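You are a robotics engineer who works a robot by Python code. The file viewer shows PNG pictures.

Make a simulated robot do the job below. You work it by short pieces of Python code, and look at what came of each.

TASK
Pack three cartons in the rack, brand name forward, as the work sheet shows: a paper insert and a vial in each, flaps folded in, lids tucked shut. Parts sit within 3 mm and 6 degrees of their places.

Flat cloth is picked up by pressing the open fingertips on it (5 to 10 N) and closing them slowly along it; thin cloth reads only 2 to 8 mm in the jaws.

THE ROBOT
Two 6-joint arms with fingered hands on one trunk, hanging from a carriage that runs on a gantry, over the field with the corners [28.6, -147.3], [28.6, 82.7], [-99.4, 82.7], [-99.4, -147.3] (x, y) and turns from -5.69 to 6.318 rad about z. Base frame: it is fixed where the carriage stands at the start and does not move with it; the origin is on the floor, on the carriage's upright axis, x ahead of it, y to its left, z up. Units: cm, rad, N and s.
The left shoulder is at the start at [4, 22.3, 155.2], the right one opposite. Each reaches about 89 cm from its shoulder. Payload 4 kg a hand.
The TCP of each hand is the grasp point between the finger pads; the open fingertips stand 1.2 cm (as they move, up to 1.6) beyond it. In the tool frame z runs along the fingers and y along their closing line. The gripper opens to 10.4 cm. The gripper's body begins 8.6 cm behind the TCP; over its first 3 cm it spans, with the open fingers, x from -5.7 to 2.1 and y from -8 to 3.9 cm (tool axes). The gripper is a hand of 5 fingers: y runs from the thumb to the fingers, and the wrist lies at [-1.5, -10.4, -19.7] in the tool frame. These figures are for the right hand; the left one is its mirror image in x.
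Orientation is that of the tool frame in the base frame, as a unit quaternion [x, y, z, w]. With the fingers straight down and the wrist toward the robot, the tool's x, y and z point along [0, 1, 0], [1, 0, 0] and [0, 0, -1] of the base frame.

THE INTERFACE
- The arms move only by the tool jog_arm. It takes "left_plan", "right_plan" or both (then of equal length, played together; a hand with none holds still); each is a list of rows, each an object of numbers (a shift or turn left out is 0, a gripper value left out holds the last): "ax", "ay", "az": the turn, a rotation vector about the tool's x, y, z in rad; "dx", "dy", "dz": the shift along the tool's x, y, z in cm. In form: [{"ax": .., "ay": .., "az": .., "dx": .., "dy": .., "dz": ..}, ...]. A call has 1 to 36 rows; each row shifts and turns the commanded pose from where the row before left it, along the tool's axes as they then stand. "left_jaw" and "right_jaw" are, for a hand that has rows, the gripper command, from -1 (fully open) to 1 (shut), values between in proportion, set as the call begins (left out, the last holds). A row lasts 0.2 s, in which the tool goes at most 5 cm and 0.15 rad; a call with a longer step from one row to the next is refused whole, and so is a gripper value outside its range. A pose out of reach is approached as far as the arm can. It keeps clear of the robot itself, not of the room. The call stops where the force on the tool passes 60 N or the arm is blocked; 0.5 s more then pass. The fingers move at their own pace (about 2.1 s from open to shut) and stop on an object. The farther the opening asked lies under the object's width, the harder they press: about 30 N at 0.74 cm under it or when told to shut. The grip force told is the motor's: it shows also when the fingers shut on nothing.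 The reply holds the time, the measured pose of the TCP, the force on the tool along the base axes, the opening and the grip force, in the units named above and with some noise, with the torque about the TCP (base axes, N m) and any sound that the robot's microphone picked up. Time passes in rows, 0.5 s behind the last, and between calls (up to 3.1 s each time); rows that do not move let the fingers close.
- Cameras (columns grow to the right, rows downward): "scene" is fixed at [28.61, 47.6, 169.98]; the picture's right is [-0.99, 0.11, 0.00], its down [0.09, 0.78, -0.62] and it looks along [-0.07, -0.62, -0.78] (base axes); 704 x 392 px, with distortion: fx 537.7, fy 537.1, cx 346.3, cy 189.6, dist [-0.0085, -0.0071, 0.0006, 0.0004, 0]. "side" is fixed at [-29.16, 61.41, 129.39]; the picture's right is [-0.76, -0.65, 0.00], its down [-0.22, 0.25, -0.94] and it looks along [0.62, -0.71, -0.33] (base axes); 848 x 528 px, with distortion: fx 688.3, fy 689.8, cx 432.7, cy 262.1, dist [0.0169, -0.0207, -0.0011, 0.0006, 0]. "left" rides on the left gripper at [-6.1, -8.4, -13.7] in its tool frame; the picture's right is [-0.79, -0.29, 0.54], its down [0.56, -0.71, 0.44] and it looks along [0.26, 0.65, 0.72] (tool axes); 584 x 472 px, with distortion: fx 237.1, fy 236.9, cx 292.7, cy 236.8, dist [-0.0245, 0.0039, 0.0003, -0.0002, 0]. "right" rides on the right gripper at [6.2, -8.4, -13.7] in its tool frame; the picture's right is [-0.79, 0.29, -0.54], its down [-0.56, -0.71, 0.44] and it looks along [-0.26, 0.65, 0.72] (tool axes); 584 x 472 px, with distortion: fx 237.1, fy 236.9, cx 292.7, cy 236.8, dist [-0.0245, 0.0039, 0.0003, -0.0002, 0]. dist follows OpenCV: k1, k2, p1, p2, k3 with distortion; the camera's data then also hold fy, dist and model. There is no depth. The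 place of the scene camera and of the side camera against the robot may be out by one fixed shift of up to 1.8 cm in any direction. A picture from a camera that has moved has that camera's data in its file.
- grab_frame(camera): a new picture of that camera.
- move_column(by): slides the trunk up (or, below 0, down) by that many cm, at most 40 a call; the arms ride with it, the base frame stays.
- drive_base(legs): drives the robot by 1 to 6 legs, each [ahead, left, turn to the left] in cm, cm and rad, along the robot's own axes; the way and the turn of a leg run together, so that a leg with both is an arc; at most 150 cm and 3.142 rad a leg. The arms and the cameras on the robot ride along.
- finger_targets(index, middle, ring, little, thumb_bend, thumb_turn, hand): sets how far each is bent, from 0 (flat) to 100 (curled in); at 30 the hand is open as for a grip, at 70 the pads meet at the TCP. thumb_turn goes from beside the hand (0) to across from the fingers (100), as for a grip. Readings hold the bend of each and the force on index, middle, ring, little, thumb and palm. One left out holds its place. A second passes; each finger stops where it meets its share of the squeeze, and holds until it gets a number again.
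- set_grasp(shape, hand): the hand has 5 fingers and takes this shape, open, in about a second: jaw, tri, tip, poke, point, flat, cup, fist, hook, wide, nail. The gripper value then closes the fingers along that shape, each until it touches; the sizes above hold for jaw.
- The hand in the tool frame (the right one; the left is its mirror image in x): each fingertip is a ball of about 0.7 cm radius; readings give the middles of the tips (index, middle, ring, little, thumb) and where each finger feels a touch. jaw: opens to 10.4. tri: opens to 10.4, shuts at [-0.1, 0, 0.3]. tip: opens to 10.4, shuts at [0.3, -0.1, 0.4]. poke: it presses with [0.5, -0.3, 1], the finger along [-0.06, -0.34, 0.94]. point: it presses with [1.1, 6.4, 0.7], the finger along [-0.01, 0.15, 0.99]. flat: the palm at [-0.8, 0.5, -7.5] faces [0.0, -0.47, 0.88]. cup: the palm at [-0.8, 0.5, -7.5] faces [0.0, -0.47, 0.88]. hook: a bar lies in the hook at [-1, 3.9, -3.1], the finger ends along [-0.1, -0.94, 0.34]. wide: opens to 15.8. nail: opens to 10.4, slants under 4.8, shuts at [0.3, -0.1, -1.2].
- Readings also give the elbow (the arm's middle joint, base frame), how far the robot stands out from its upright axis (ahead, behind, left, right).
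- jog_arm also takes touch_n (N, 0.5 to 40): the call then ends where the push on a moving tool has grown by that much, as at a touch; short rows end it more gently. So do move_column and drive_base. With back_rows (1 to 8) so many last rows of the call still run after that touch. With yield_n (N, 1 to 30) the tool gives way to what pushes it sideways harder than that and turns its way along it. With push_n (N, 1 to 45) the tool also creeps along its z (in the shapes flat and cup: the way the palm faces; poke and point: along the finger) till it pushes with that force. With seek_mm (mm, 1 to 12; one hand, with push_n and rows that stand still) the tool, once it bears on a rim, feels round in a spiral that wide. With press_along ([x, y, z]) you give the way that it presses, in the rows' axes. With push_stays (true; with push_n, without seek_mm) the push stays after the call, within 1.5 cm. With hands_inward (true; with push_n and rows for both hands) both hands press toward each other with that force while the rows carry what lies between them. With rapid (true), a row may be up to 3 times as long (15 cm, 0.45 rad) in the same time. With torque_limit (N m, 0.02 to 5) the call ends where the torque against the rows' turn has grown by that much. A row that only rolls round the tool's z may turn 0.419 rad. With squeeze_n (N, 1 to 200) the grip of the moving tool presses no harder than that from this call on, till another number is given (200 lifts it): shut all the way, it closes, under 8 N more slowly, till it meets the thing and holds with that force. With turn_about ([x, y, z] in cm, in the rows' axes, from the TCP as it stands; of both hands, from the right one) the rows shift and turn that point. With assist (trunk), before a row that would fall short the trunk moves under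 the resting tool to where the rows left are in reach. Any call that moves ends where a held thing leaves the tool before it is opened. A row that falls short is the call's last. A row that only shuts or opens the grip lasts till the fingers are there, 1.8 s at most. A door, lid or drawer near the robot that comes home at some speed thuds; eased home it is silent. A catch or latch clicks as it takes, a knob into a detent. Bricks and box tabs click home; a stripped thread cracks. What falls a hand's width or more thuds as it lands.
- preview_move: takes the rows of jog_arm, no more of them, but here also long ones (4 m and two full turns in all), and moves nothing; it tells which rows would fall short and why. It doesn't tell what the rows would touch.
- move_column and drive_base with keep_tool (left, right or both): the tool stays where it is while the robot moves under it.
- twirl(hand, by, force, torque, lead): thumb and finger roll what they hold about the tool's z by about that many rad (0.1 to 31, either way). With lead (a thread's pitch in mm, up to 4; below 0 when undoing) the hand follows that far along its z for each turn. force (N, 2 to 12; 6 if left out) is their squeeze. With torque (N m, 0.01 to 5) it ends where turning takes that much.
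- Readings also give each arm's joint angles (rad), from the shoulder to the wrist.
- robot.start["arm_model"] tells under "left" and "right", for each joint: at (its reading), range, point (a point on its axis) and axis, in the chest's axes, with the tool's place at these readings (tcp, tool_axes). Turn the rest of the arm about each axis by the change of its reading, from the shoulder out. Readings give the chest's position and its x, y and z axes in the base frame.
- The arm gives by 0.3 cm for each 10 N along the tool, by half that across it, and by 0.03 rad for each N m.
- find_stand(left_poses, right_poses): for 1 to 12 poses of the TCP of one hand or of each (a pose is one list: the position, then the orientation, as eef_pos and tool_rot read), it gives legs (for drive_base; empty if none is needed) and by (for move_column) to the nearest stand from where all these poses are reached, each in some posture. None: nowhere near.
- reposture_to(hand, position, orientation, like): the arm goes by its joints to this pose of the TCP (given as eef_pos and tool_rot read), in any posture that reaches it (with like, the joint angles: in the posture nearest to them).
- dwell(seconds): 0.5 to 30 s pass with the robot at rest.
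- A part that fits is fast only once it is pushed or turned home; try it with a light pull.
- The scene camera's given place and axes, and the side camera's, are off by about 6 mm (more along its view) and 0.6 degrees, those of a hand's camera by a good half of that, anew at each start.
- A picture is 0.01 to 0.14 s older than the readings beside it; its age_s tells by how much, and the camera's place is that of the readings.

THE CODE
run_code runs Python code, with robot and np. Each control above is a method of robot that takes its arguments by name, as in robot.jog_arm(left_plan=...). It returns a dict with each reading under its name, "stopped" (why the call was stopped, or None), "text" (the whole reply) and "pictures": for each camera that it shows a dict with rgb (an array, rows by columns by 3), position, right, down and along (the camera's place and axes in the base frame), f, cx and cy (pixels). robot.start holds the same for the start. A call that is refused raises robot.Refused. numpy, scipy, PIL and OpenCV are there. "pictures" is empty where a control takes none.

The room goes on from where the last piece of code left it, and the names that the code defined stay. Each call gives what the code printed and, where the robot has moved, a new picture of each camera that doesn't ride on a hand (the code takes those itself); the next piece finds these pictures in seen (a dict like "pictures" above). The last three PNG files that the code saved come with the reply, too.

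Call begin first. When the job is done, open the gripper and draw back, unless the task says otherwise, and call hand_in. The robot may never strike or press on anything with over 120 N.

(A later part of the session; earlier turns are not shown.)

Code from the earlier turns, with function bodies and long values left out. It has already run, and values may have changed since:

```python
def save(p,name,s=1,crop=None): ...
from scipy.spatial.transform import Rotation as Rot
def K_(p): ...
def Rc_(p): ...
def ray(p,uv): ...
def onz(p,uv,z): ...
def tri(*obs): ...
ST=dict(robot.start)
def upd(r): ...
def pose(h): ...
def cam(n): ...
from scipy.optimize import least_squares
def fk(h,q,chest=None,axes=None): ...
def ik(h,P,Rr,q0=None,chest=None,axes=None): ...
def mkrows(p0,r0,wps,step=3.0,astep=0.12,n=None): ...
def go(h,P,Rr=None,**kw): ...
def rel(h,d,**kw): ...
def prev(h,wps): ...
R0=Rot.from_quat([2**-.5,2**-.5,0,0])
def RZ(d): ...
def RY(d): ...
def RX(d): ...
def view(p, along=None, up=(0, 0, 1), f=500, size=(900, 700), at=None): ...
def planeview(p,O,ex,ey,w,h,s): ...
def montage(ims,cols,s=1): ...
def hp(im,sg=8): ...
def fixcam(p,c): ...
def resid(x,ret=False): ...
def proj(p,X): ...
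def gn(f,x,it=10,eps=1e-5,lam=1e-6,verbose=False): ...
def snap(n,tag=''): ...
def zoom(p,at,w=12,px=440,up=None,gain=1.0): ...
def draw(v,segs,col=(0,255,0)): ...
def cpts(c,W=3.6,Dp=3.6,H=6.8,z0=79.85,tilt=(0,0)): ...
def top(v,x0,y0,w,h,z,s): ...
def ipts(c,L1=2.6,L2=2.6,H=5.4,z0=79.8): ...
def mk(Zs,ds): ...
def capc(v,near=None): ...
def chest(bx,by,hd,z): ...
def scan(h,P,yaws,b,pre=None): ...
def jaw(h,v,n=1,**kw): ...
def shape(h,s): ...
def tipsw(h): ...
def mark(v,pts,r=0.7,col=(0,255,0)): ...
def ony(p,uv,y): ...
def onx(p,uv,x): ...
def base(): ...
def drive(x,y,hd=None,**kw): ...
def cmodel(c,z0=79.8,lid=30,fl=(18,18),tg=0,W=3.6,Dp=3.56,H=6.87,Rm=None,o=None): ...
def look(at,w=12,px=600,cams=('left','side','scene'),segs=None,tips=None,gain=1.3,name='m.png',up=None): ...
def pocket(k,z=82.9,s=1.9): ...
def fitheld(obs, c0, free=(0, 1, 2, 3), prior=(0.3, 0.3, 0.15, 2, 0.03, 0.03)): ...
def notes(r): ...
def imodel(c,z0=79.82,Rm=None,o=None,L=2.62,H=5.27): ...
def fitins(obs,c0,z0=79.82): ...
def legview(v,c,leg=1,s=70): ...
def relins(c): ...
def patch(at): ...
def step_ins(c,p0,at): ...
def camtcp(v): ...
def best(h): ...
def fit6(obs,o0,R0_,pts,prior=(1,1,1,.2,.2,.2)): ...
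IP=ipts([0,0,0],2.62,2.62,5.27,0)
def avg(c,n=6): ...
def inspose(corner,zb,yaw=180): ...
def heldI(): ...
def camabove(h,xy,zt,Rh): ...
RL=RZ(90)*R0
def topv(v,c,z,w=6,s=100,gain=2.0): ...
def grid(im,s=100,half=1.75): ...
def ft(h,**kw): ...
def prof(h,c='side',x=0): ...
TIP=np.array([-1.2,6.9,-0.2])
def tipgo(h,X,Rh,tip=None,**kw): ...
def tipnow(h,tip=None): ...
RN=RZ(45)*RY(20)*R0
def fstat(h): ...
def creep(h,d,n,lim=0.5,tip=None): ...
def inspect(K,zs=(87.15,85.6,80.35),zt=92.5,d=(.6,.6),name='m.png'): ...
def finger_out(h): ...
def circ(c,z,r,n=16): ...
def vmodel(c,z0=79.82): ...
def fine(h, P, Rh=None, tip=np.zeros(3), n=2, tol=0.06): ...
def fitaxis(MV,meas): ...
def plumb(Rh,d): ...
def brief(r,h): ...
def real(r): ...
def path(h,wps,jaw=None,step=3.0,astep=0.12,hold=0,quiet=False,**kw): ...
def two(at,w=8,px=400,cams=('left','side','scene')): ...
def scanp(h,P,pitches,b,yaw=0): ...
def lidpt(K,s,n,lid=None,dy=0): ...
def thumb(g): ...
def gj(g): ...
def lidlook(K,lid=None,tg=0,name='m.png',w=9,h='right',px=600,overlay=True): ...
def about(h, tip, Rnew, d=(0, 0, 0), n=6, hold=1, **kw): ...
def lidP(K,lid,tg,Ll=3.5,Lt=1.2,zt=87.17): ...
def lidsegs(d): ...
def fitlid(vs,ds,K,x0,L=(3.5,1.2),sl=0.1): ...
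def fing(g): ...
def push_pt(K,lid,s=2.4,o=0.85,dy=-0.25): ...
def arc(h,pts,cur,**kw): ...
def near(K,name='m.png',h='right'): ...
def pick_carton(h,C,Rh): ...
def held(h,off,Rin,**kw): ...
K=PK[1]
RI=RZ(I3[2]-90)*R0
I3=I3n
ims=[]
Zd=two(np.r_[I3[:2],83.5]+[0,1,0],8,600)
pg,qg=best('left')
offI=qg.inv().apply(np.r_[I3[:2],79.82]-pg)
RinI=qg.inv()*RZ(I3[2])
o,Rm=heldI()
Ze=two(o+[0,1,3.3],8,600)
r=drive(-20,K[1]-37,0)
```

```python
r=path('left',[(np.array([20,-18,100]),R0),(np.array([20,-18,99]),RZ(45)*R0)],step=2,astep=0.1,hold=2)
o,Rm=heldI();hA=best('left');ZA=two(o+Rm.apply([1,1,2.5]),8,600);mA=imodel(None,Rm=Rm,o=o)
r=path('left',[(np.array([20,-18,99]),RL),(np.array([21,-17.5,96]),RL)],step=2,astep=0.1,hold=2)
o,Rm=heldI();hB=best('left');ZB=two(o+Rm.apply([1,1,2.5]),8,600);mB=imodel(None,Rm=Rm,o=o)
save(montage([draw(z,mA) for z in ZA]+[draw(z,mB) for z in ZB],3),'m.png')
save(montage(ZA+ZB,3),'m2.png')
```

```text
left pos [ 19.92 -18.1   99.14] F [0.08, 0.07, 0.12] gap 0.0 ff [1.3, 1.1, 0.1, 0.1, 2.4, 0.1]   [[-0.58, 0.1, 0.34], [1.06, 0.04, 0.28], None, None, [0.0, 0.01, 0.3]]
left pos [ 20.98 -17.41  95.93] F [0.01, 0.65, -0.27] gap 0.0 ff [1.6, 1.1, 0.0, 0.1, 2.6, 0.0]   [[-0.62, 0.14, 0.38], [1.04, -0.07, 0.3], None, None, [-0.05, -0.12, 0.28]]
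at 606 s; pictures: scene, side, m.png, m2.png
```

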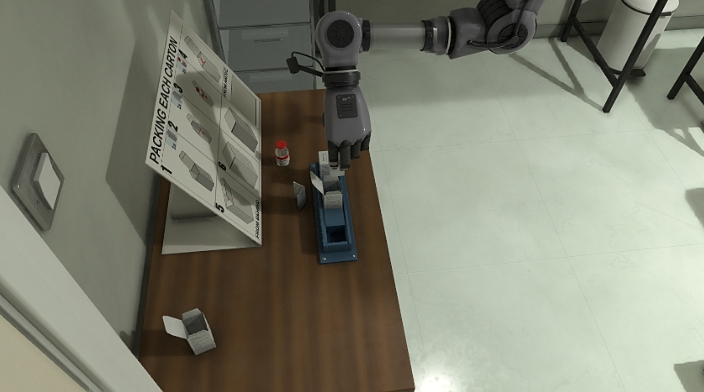

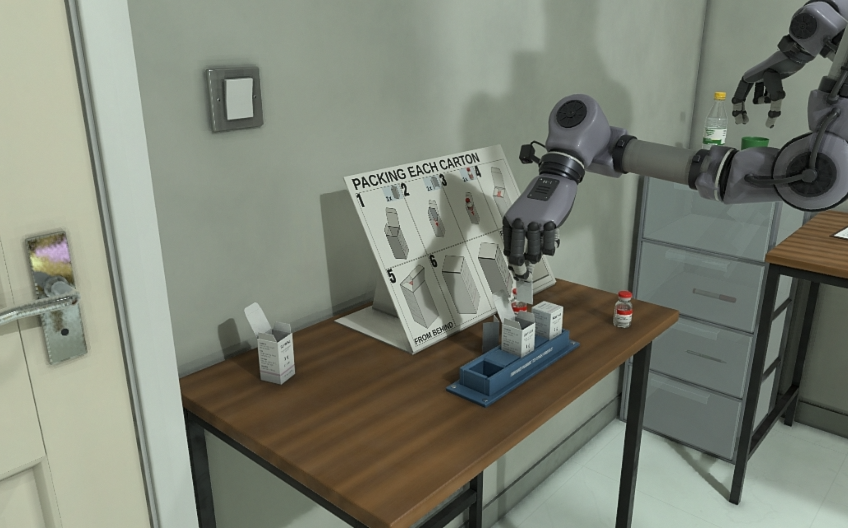

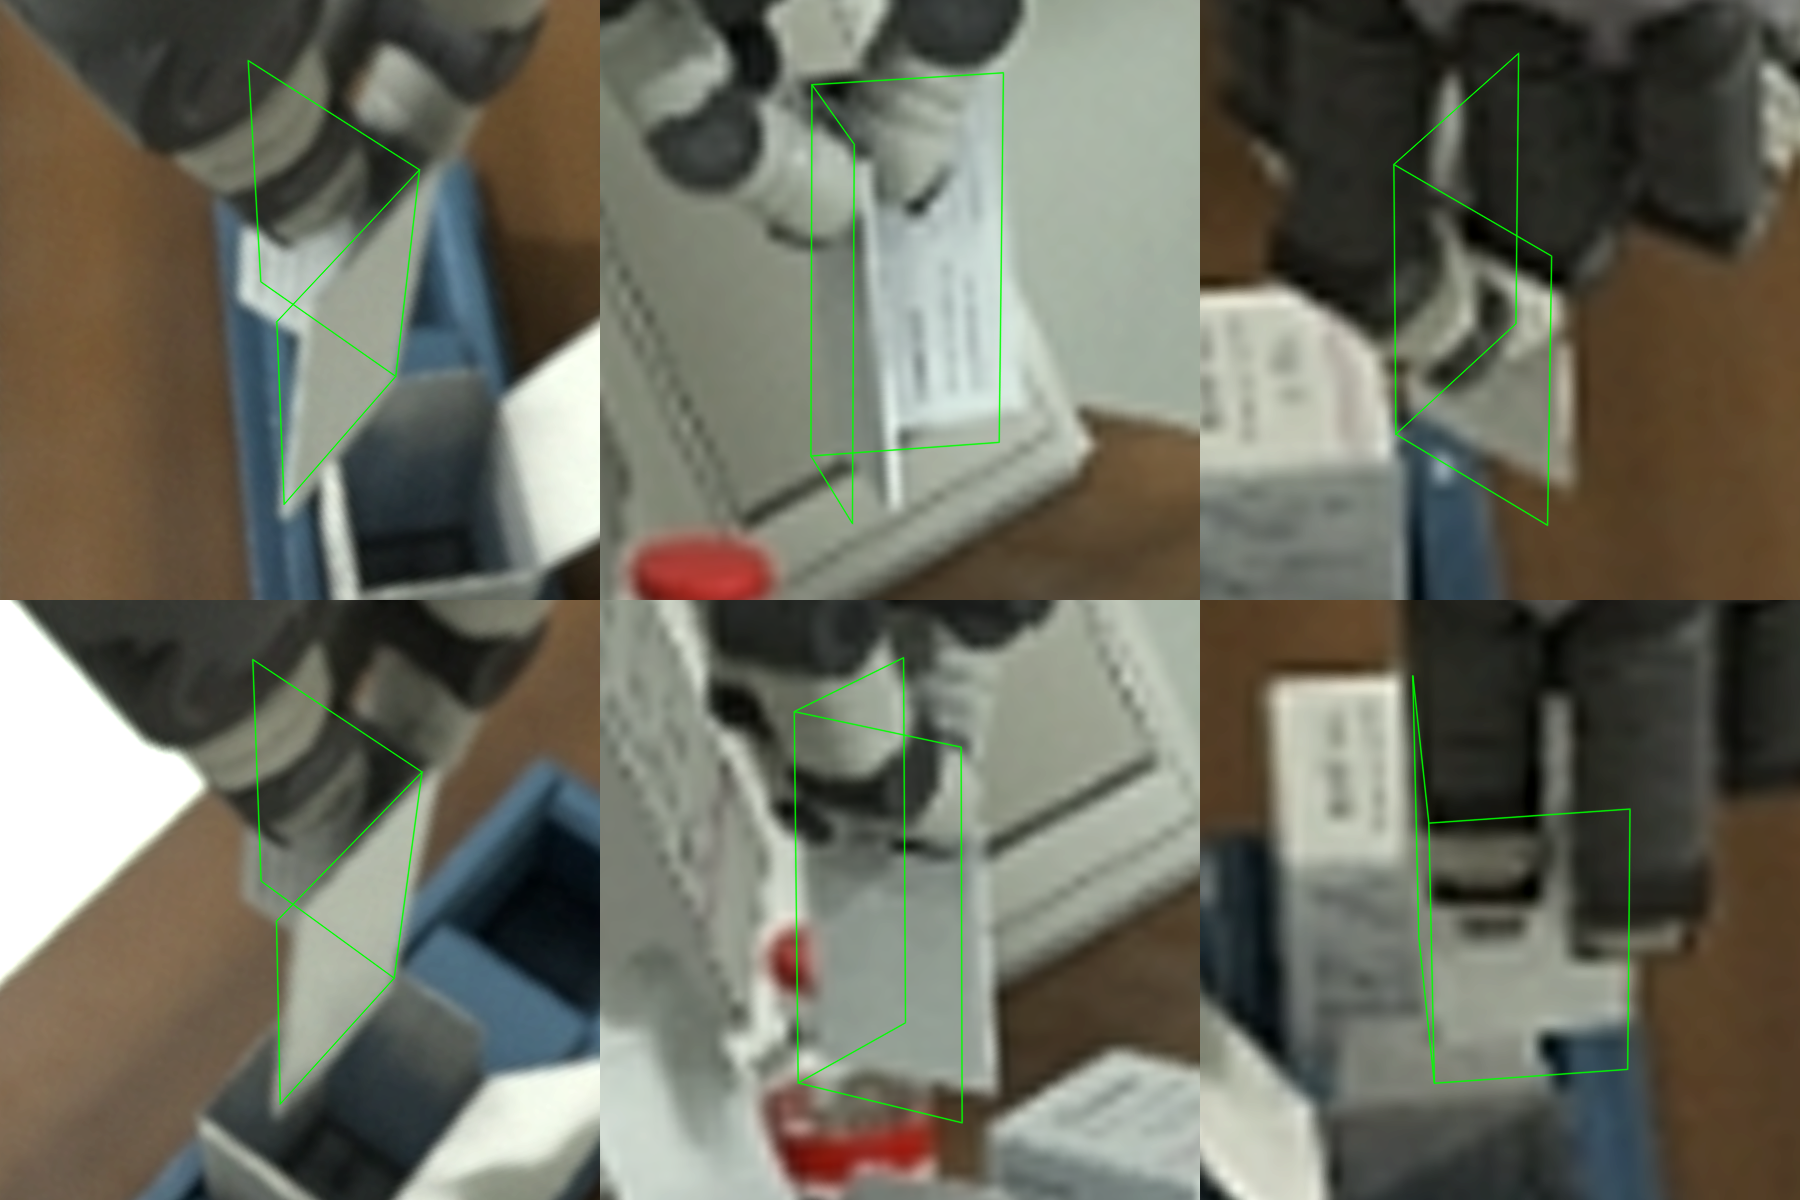

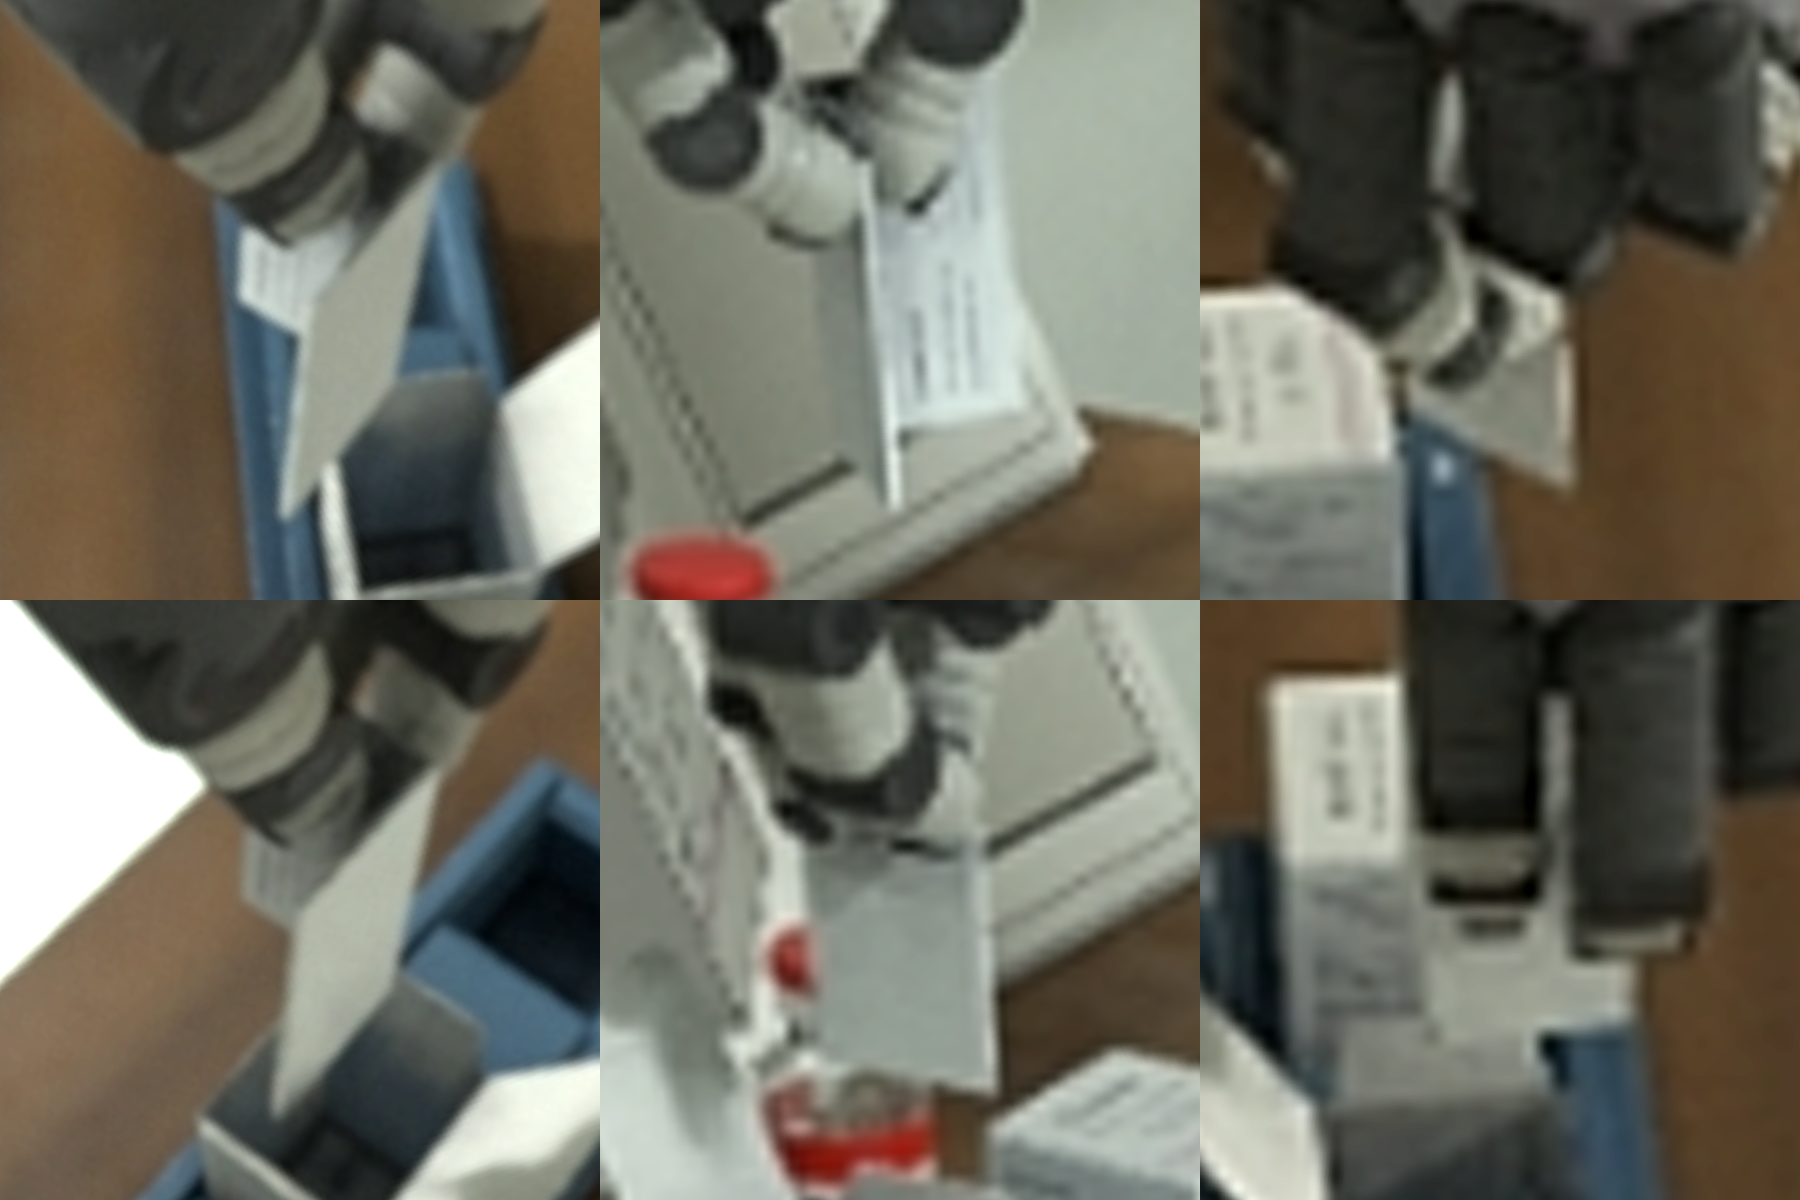

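```python
def fitin(sets,off0,R0_,pts=IP):
    def f(x):
        Rin=Rot.from_rotvec(x[3:6])*R0_;off=off0+x[:3];out=[];k=6
        for (p,q),Z,ds in sets:
            for v,d in zip(Z,ds):
                if v['name'] in('left','right') if 'name' in v else False: pass
                sh=x[k:k+2];k+=2
                for n,uv in d.items():
                    X=p+q.apply(off+Rin.apply(pts[n]));out+=list(((proj(v,X)-uv)/v['f']*np.linalg.norm(X-v['position'])+sh)/0.05)
        return np.r_[out,x[:3]/0.5,x[3:6]/0.3,x[6:]/0.08]
    n=sum(len(s[1]) for s in sets)
    s=least_squares(f,np.zeros(6+2*n),loss='soft_l1');Rin=Rot.from_rotvec(s.x[3:6])*R0_
    print('off',off0+s.x[:3],'R',Rin.as_euler('ZYX',degrees=True),'res',np.abs(s.fun).mean()*.05,'shifts',s.x[6:]);return off0+s.x[:3],Rin
offI,RinI=fitin([(hA,ZA,[{'2b':(287,521),'1b':(240,301),'ct':(438,172),'cb':(393,385),'2t':(303,325)},{'1b':(297,510),'1t':(265,160),'2b':(422,412),'cb':(242,445)},{'1b':(372,488),'cb':(210,410)}]),
 (hB,ZB,[{'2b':(276,519),'1b':(244,301),'ct':(437,175),'cb':(392,388),'2t':(297,322)},{'1b':(396,493),'cb':(218,460)},{'1b':(436,420)}])],offI,RinI)
ms=[imodel(None,Rm=q*RinI,o=p+q.apply(offI)) for p,q in (hA,hB)]
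save(montage([draw(z,ms[0]) for z in ZA]+[draw(z,ms[1]) for z in ZB],3),'m.png')
P,Rh=inspose(K+[1.2,1.2],89);print(P,(Rh*R0.inv()).as_euler('ZYX',degrees=True))
```

```text
off [-1.31 -0.41  5.01] R [  -3.41    1.16 -176.28] res 0.03925522757564106 shifts [ 0.12  0.02  0.02  0.04 -0.02 -0.01  0.09  0.01  0.08 -0.02  0.14 -0.08]
[ 21.81 -17.04  94.01] [86.58 -3.78 -0.94]
at 606 s; pictures: m.png
```

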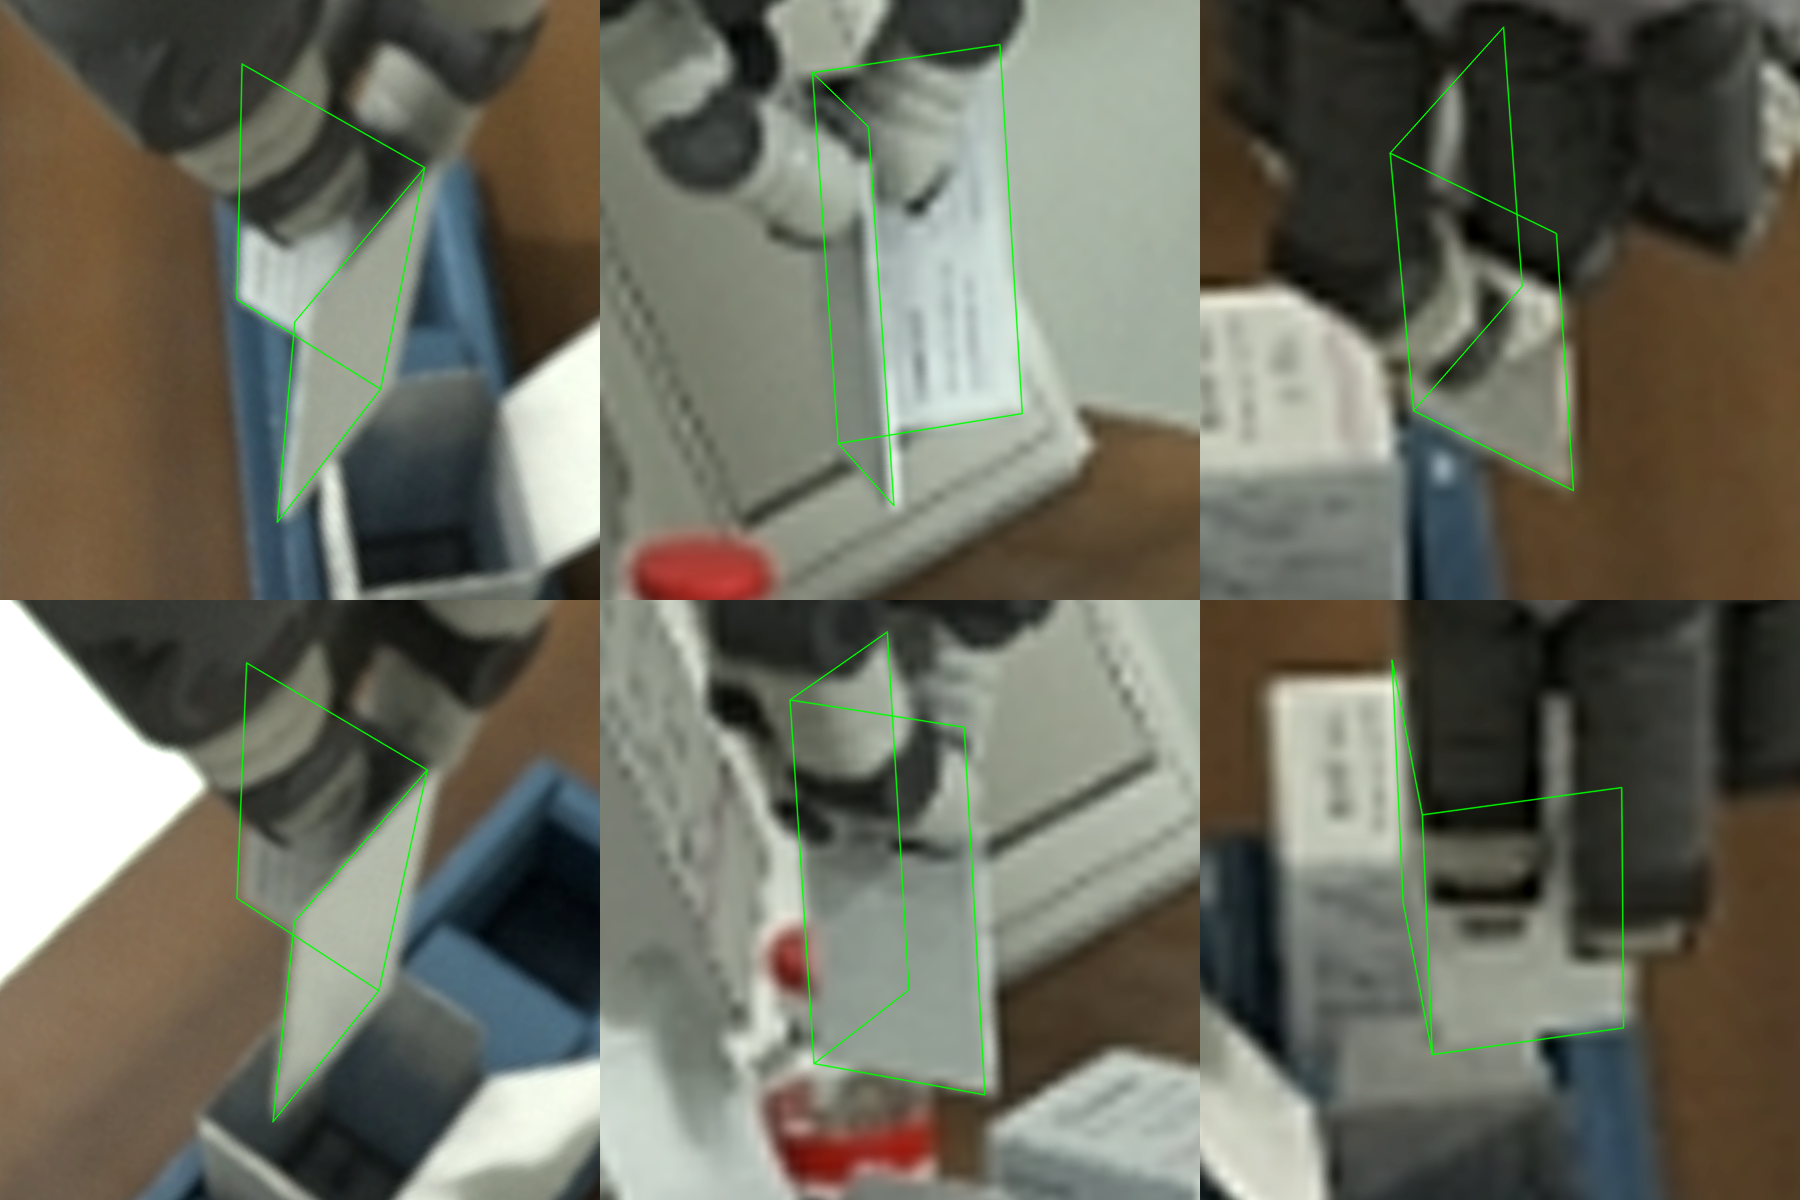

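```python
P,Rh=inspose(K+[1.2,1.2],89)
r=go('left',P,Rh,step=1,astep=0.05,hold=2,quiet=True);print(fine('left',P))
r=rel('left',[0,0,-2.3],step=0.4,hold=1,touch_n=3)
o,Rm=heldI();print(o-np.r_[K,0],Rm.as_euler('ZYX',degrees=True))
vs=look(np.r_[K,88],8,600,segs=imodel(None,Rm=Rm,o=o)+cmodel([*K,0],z0=80.27)[:12:3])
```

```text
[-0.04  0.12 -0.07]
left pos [ 21.88 -17.02  91.66] F [-1.0, -0.2, -0.2] gap 0.0 ff [1.5, 0.9, 0.0, 0.0, 2.4, 0.0]   [[-0.61, 0.14, 0.44], [1.0, 0.06, 0.37], None, None, [0.01, -0.04, 0.29]]
[ 1.22  1.2  86.65] [-179.88    0.25    0.04]
at 610 s; pictures: scene, side, m.png
```

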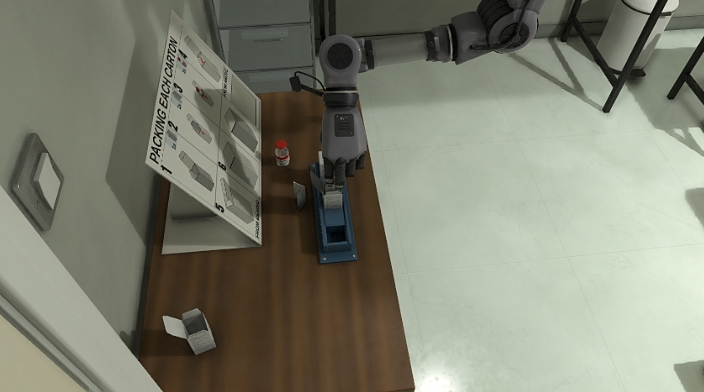

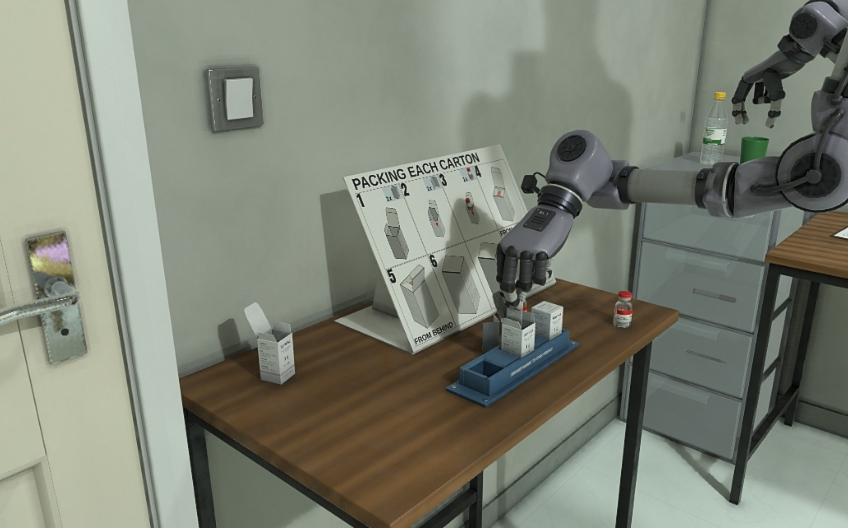

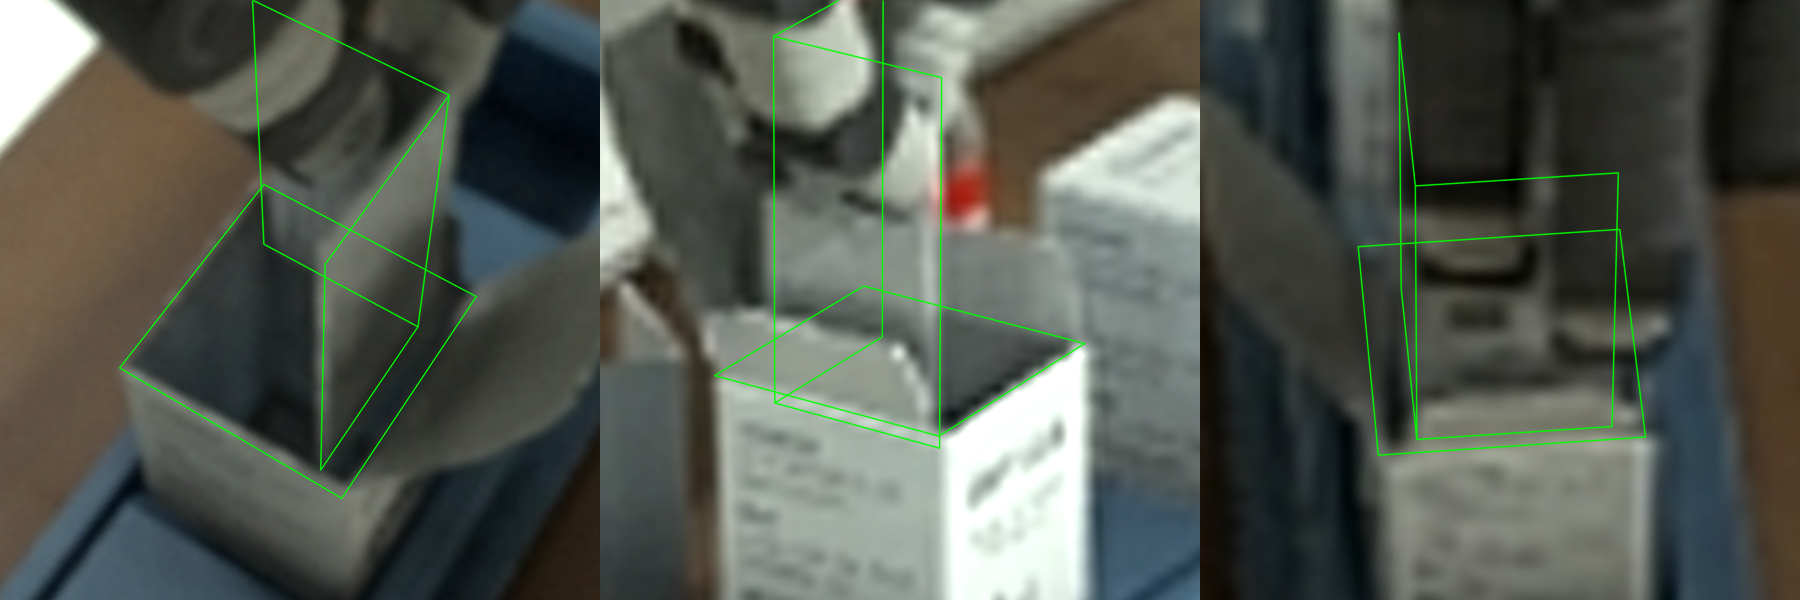

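```python
r=rel('left',[0,0,-0.6],step=0.3,hold=0,quiet=True)
r=rel('left',[0.26,0.3,-0.4],step=0.2,hold=1,quiet=False)
r=rel('left',[0,0,-0.75],step=0.2,hold=1,touch_n=2)
o,Rm=heldI();print(o-np.r_[K,0],Rm.as_euler('ZYX',degrees=True))
vs=look(np.r_[K,88],8,600,segs=imodel(None,Rm=Rm,o=o)+cmodel([*K,0],z0=80.27)[:12:3]);save(montage(vs,3),'m2.png')
```

```text
left pos [ 22.03 -16.67  90.66] F [0.3, -0.1, -0.4] gap 0.0 ff [1.5, 0.9, 0.0, 0.0, 2.5, 0.1]   [[-0.61, 0.16, 0.4], [0.95, 0.07, 0.48], None, None, [0.12, -0.01, 0.22]]
left pos [ 22.1  -16.61  89.97] F [-0.4, 0.5, -0.3] gap 0.0 ff [1.5, 0.9, 0.0, 0.0, 2.6, 0.0]   [[-0.61, 0.14, 0.34], [1.0, -0.09, 0.41], None, None, [0.03, 0.01, 0.26]]
[ 1.35  1.65 84.95] [-179.92    0.29    0.04]
at 613 s; pictures: scene, side, m.png, m2.png
```

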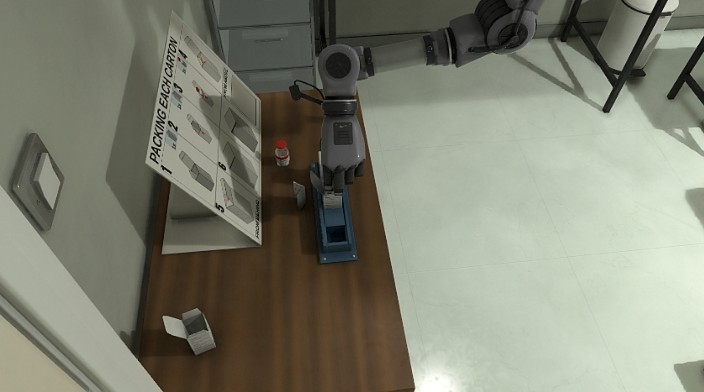

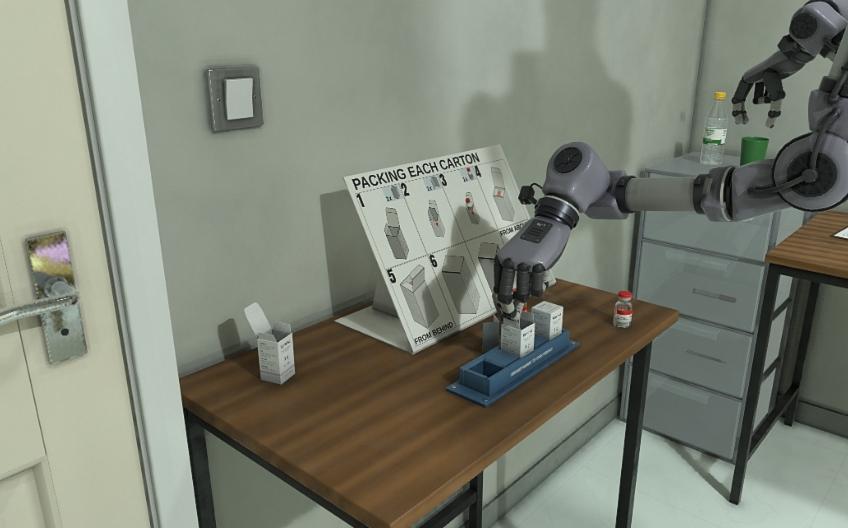

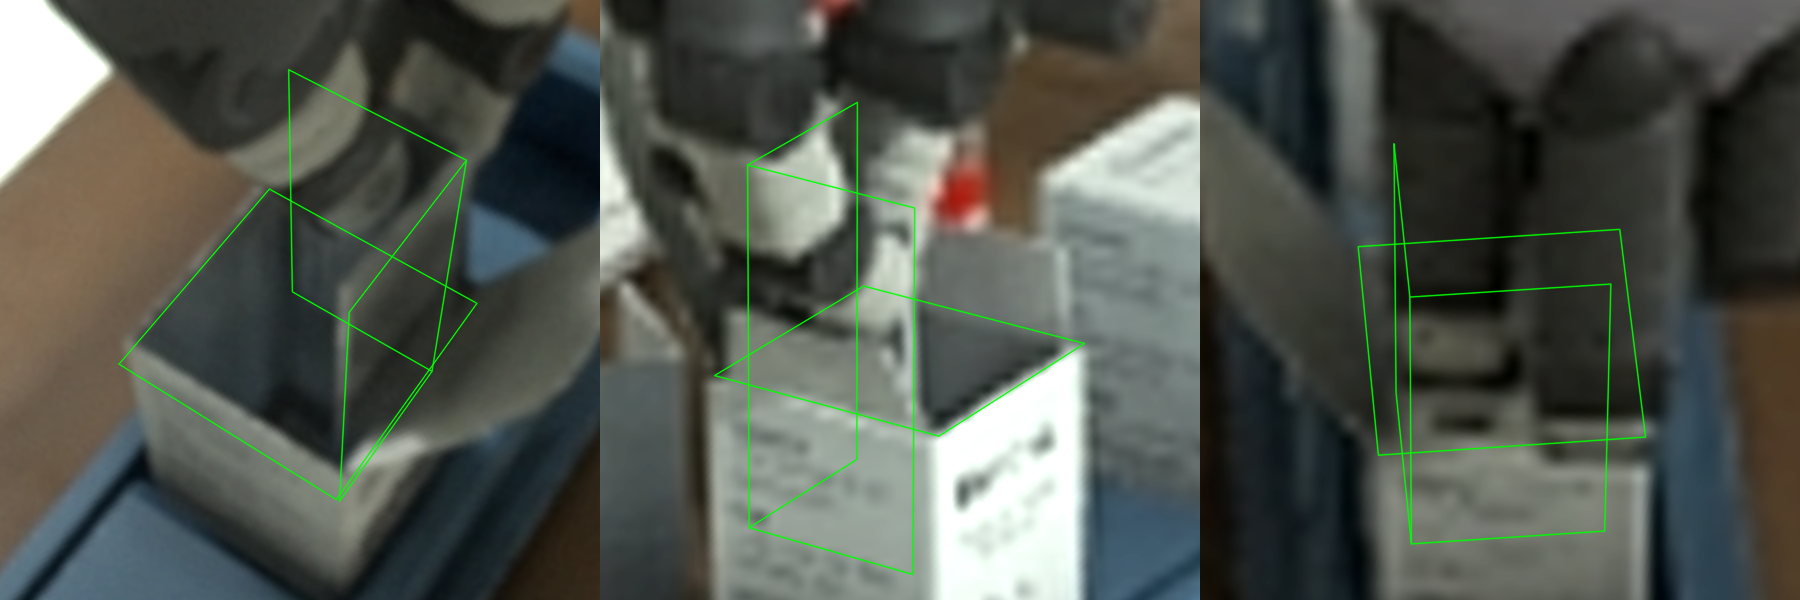

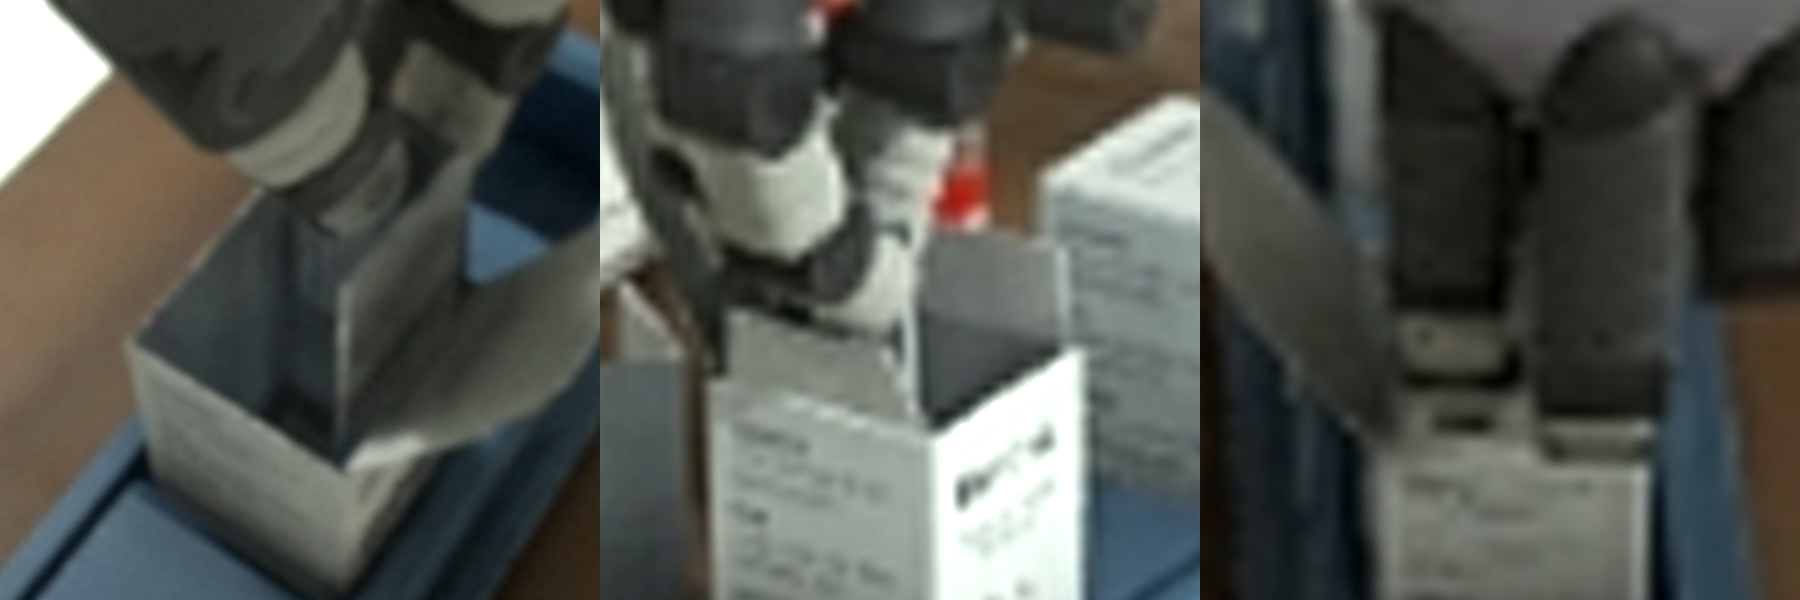

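```python
r=rel('left',[0.08,-0.05,0],step=0.2,hold=0,quiet=True)
r=jaw('left',0.85,4);brief(r,'left')
r=rel('left',[0,0,3],step=0.6,hold=1)
v=inspect(K)
```

```text
left pos [ 22.11 -16.6   90.02] F [0.17, 0.12, 0.1] gap 0.81 ff [0.0, 0.1, 0.0, 0.1, 0.1, 0.0]   
left pos [ 22.11 -16.74  93.05] F [0.8, -0.1, -0.3] gap 0.81 ff [0.0, 0.0, 0.0, 0.0, 0.0, 0.1]   
[ 22.39 -17.85 105.98]
at 618 s; pictures: scene, side, m.png
```

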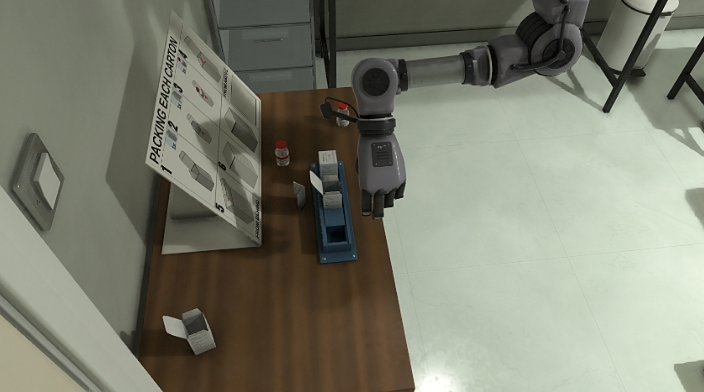

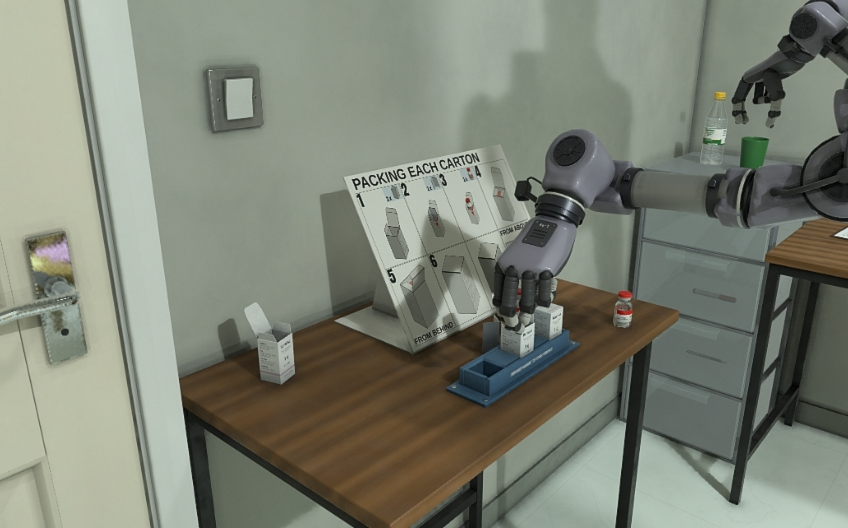

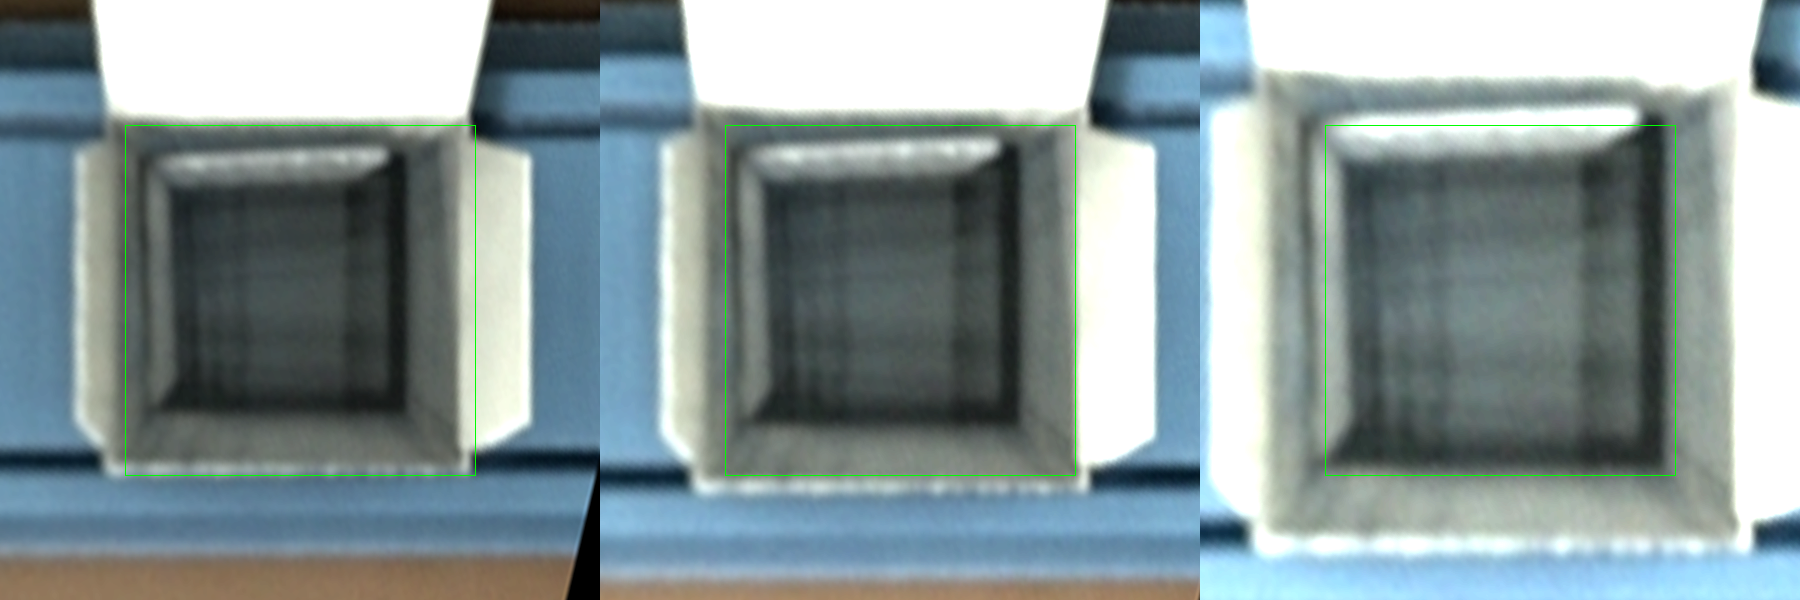

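```python
r=rel('left',[0,0,6],step=2,hold=1,quiet=True)
finger_out('left')
KC=K+[0.02,0.13]
Pn=np.r_[KC,83.8]-RN.apply(TIP)
print('TCP',Pn,'tips',(Pn+RN.apply(np.array(ST['left_fingertips']))).round(1).tolist())
prev('left',[(np.r_[KC,94]-RN.apply(TIP),RN),(Pn,RN)])
```

```text
[25.0, 100.0, 100.0, 100.0, 17.0, 56.0] [[-1.21, 6.85, -0.2], [1.0, -0.67, -5.75], [2.65, -1.09, -6.2], [4.2, -1.08, -6.65], [-6.22, -6.94, -1.97]]
TCP [ 16.54 -22.05  85.97] tips [[22.0, -18.3, 83.8], [16.8, -20.4, 91.6], [15.4, -19.4, 92.2], [14.5, -18.2, 92.6], [16.8, -30.6, 90.2]]
every row is in reach
left fingertips at the last pose, as now bent (base frame): [[22.1, -18.4, 83.9], [17.0, -20.5, 91.6], [15.7, -19.4, 92.2], [14.7, -18.3, 92.7], [17.1, -30.6, 90.3]]
at 632 s; pictures: scene, side
```

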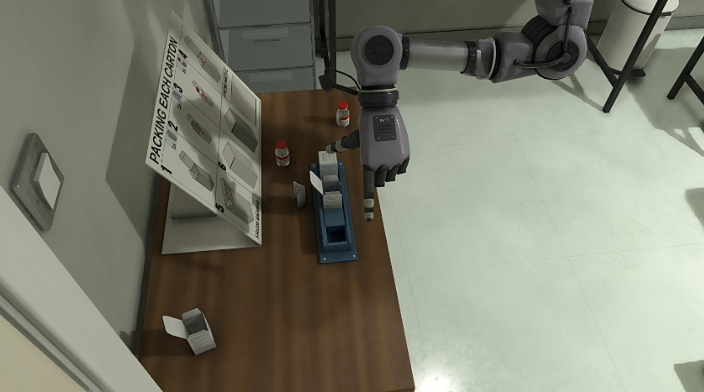

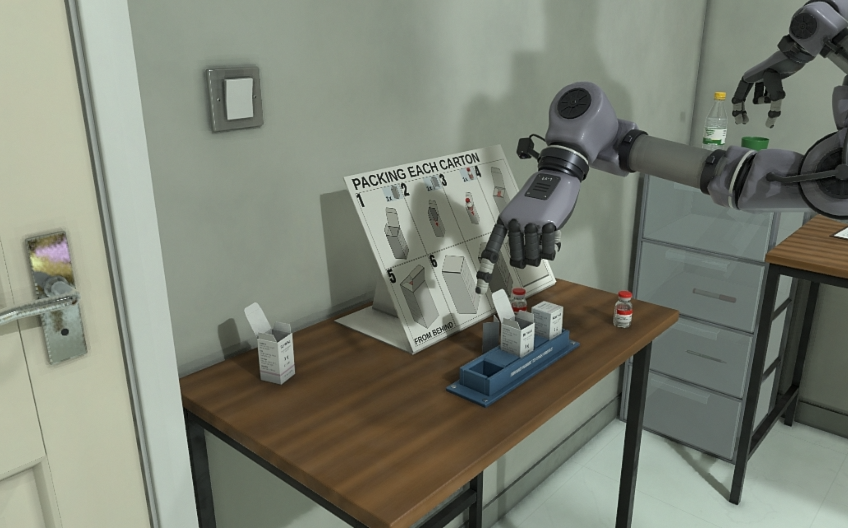

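```python
r=tipgo('left',np.r_[KC,95],RN,step=1.5,astep=0.1,hold=1,quiet=True)
r=tipgo('left',np.r_[KC-[.1,.1],89.5],RN,step=1.2,hold=2,quiet=True);print(fine('left',np.r_[KC-[.1,.1],89.5],tip=TIP))
r=rel('left',[0,0,-3],step=0.5,hold=1,touch_n=2)
if not r['stopped'] and fstat('left')<0.3:
    print(fine('left',np.r_[KC-[.1,.1],86.5],tip=TIP))
    r=rel('left',[0,0,-2.6],step=0.3,hold=1,touch_n=2)
print(tipnow('left')-np.r_[KC,0])
vs=look(np.r_[K,87],9,600)
```

```text
[-0.09 -0.09 -0.06]
left pos [ 16.57 -22.22  88.74] F [-0.3, 0.3, 0.3] gap 13.2 ff [0.1, 0.0, 0.0, 0.0, 0.0, 0.0]   
[-0.05  0.13 -0.08]
left pos [ 16.37 -22.06  86.05] F [0.5, 0.3, 0.5] gap 13.2 ff [0.1, 0.1, 0.0, 0.1, 0.0, 0.1]   
[-0.23 -0.02 83.87]
at 641 s; pictures: scene, side, m.png
```

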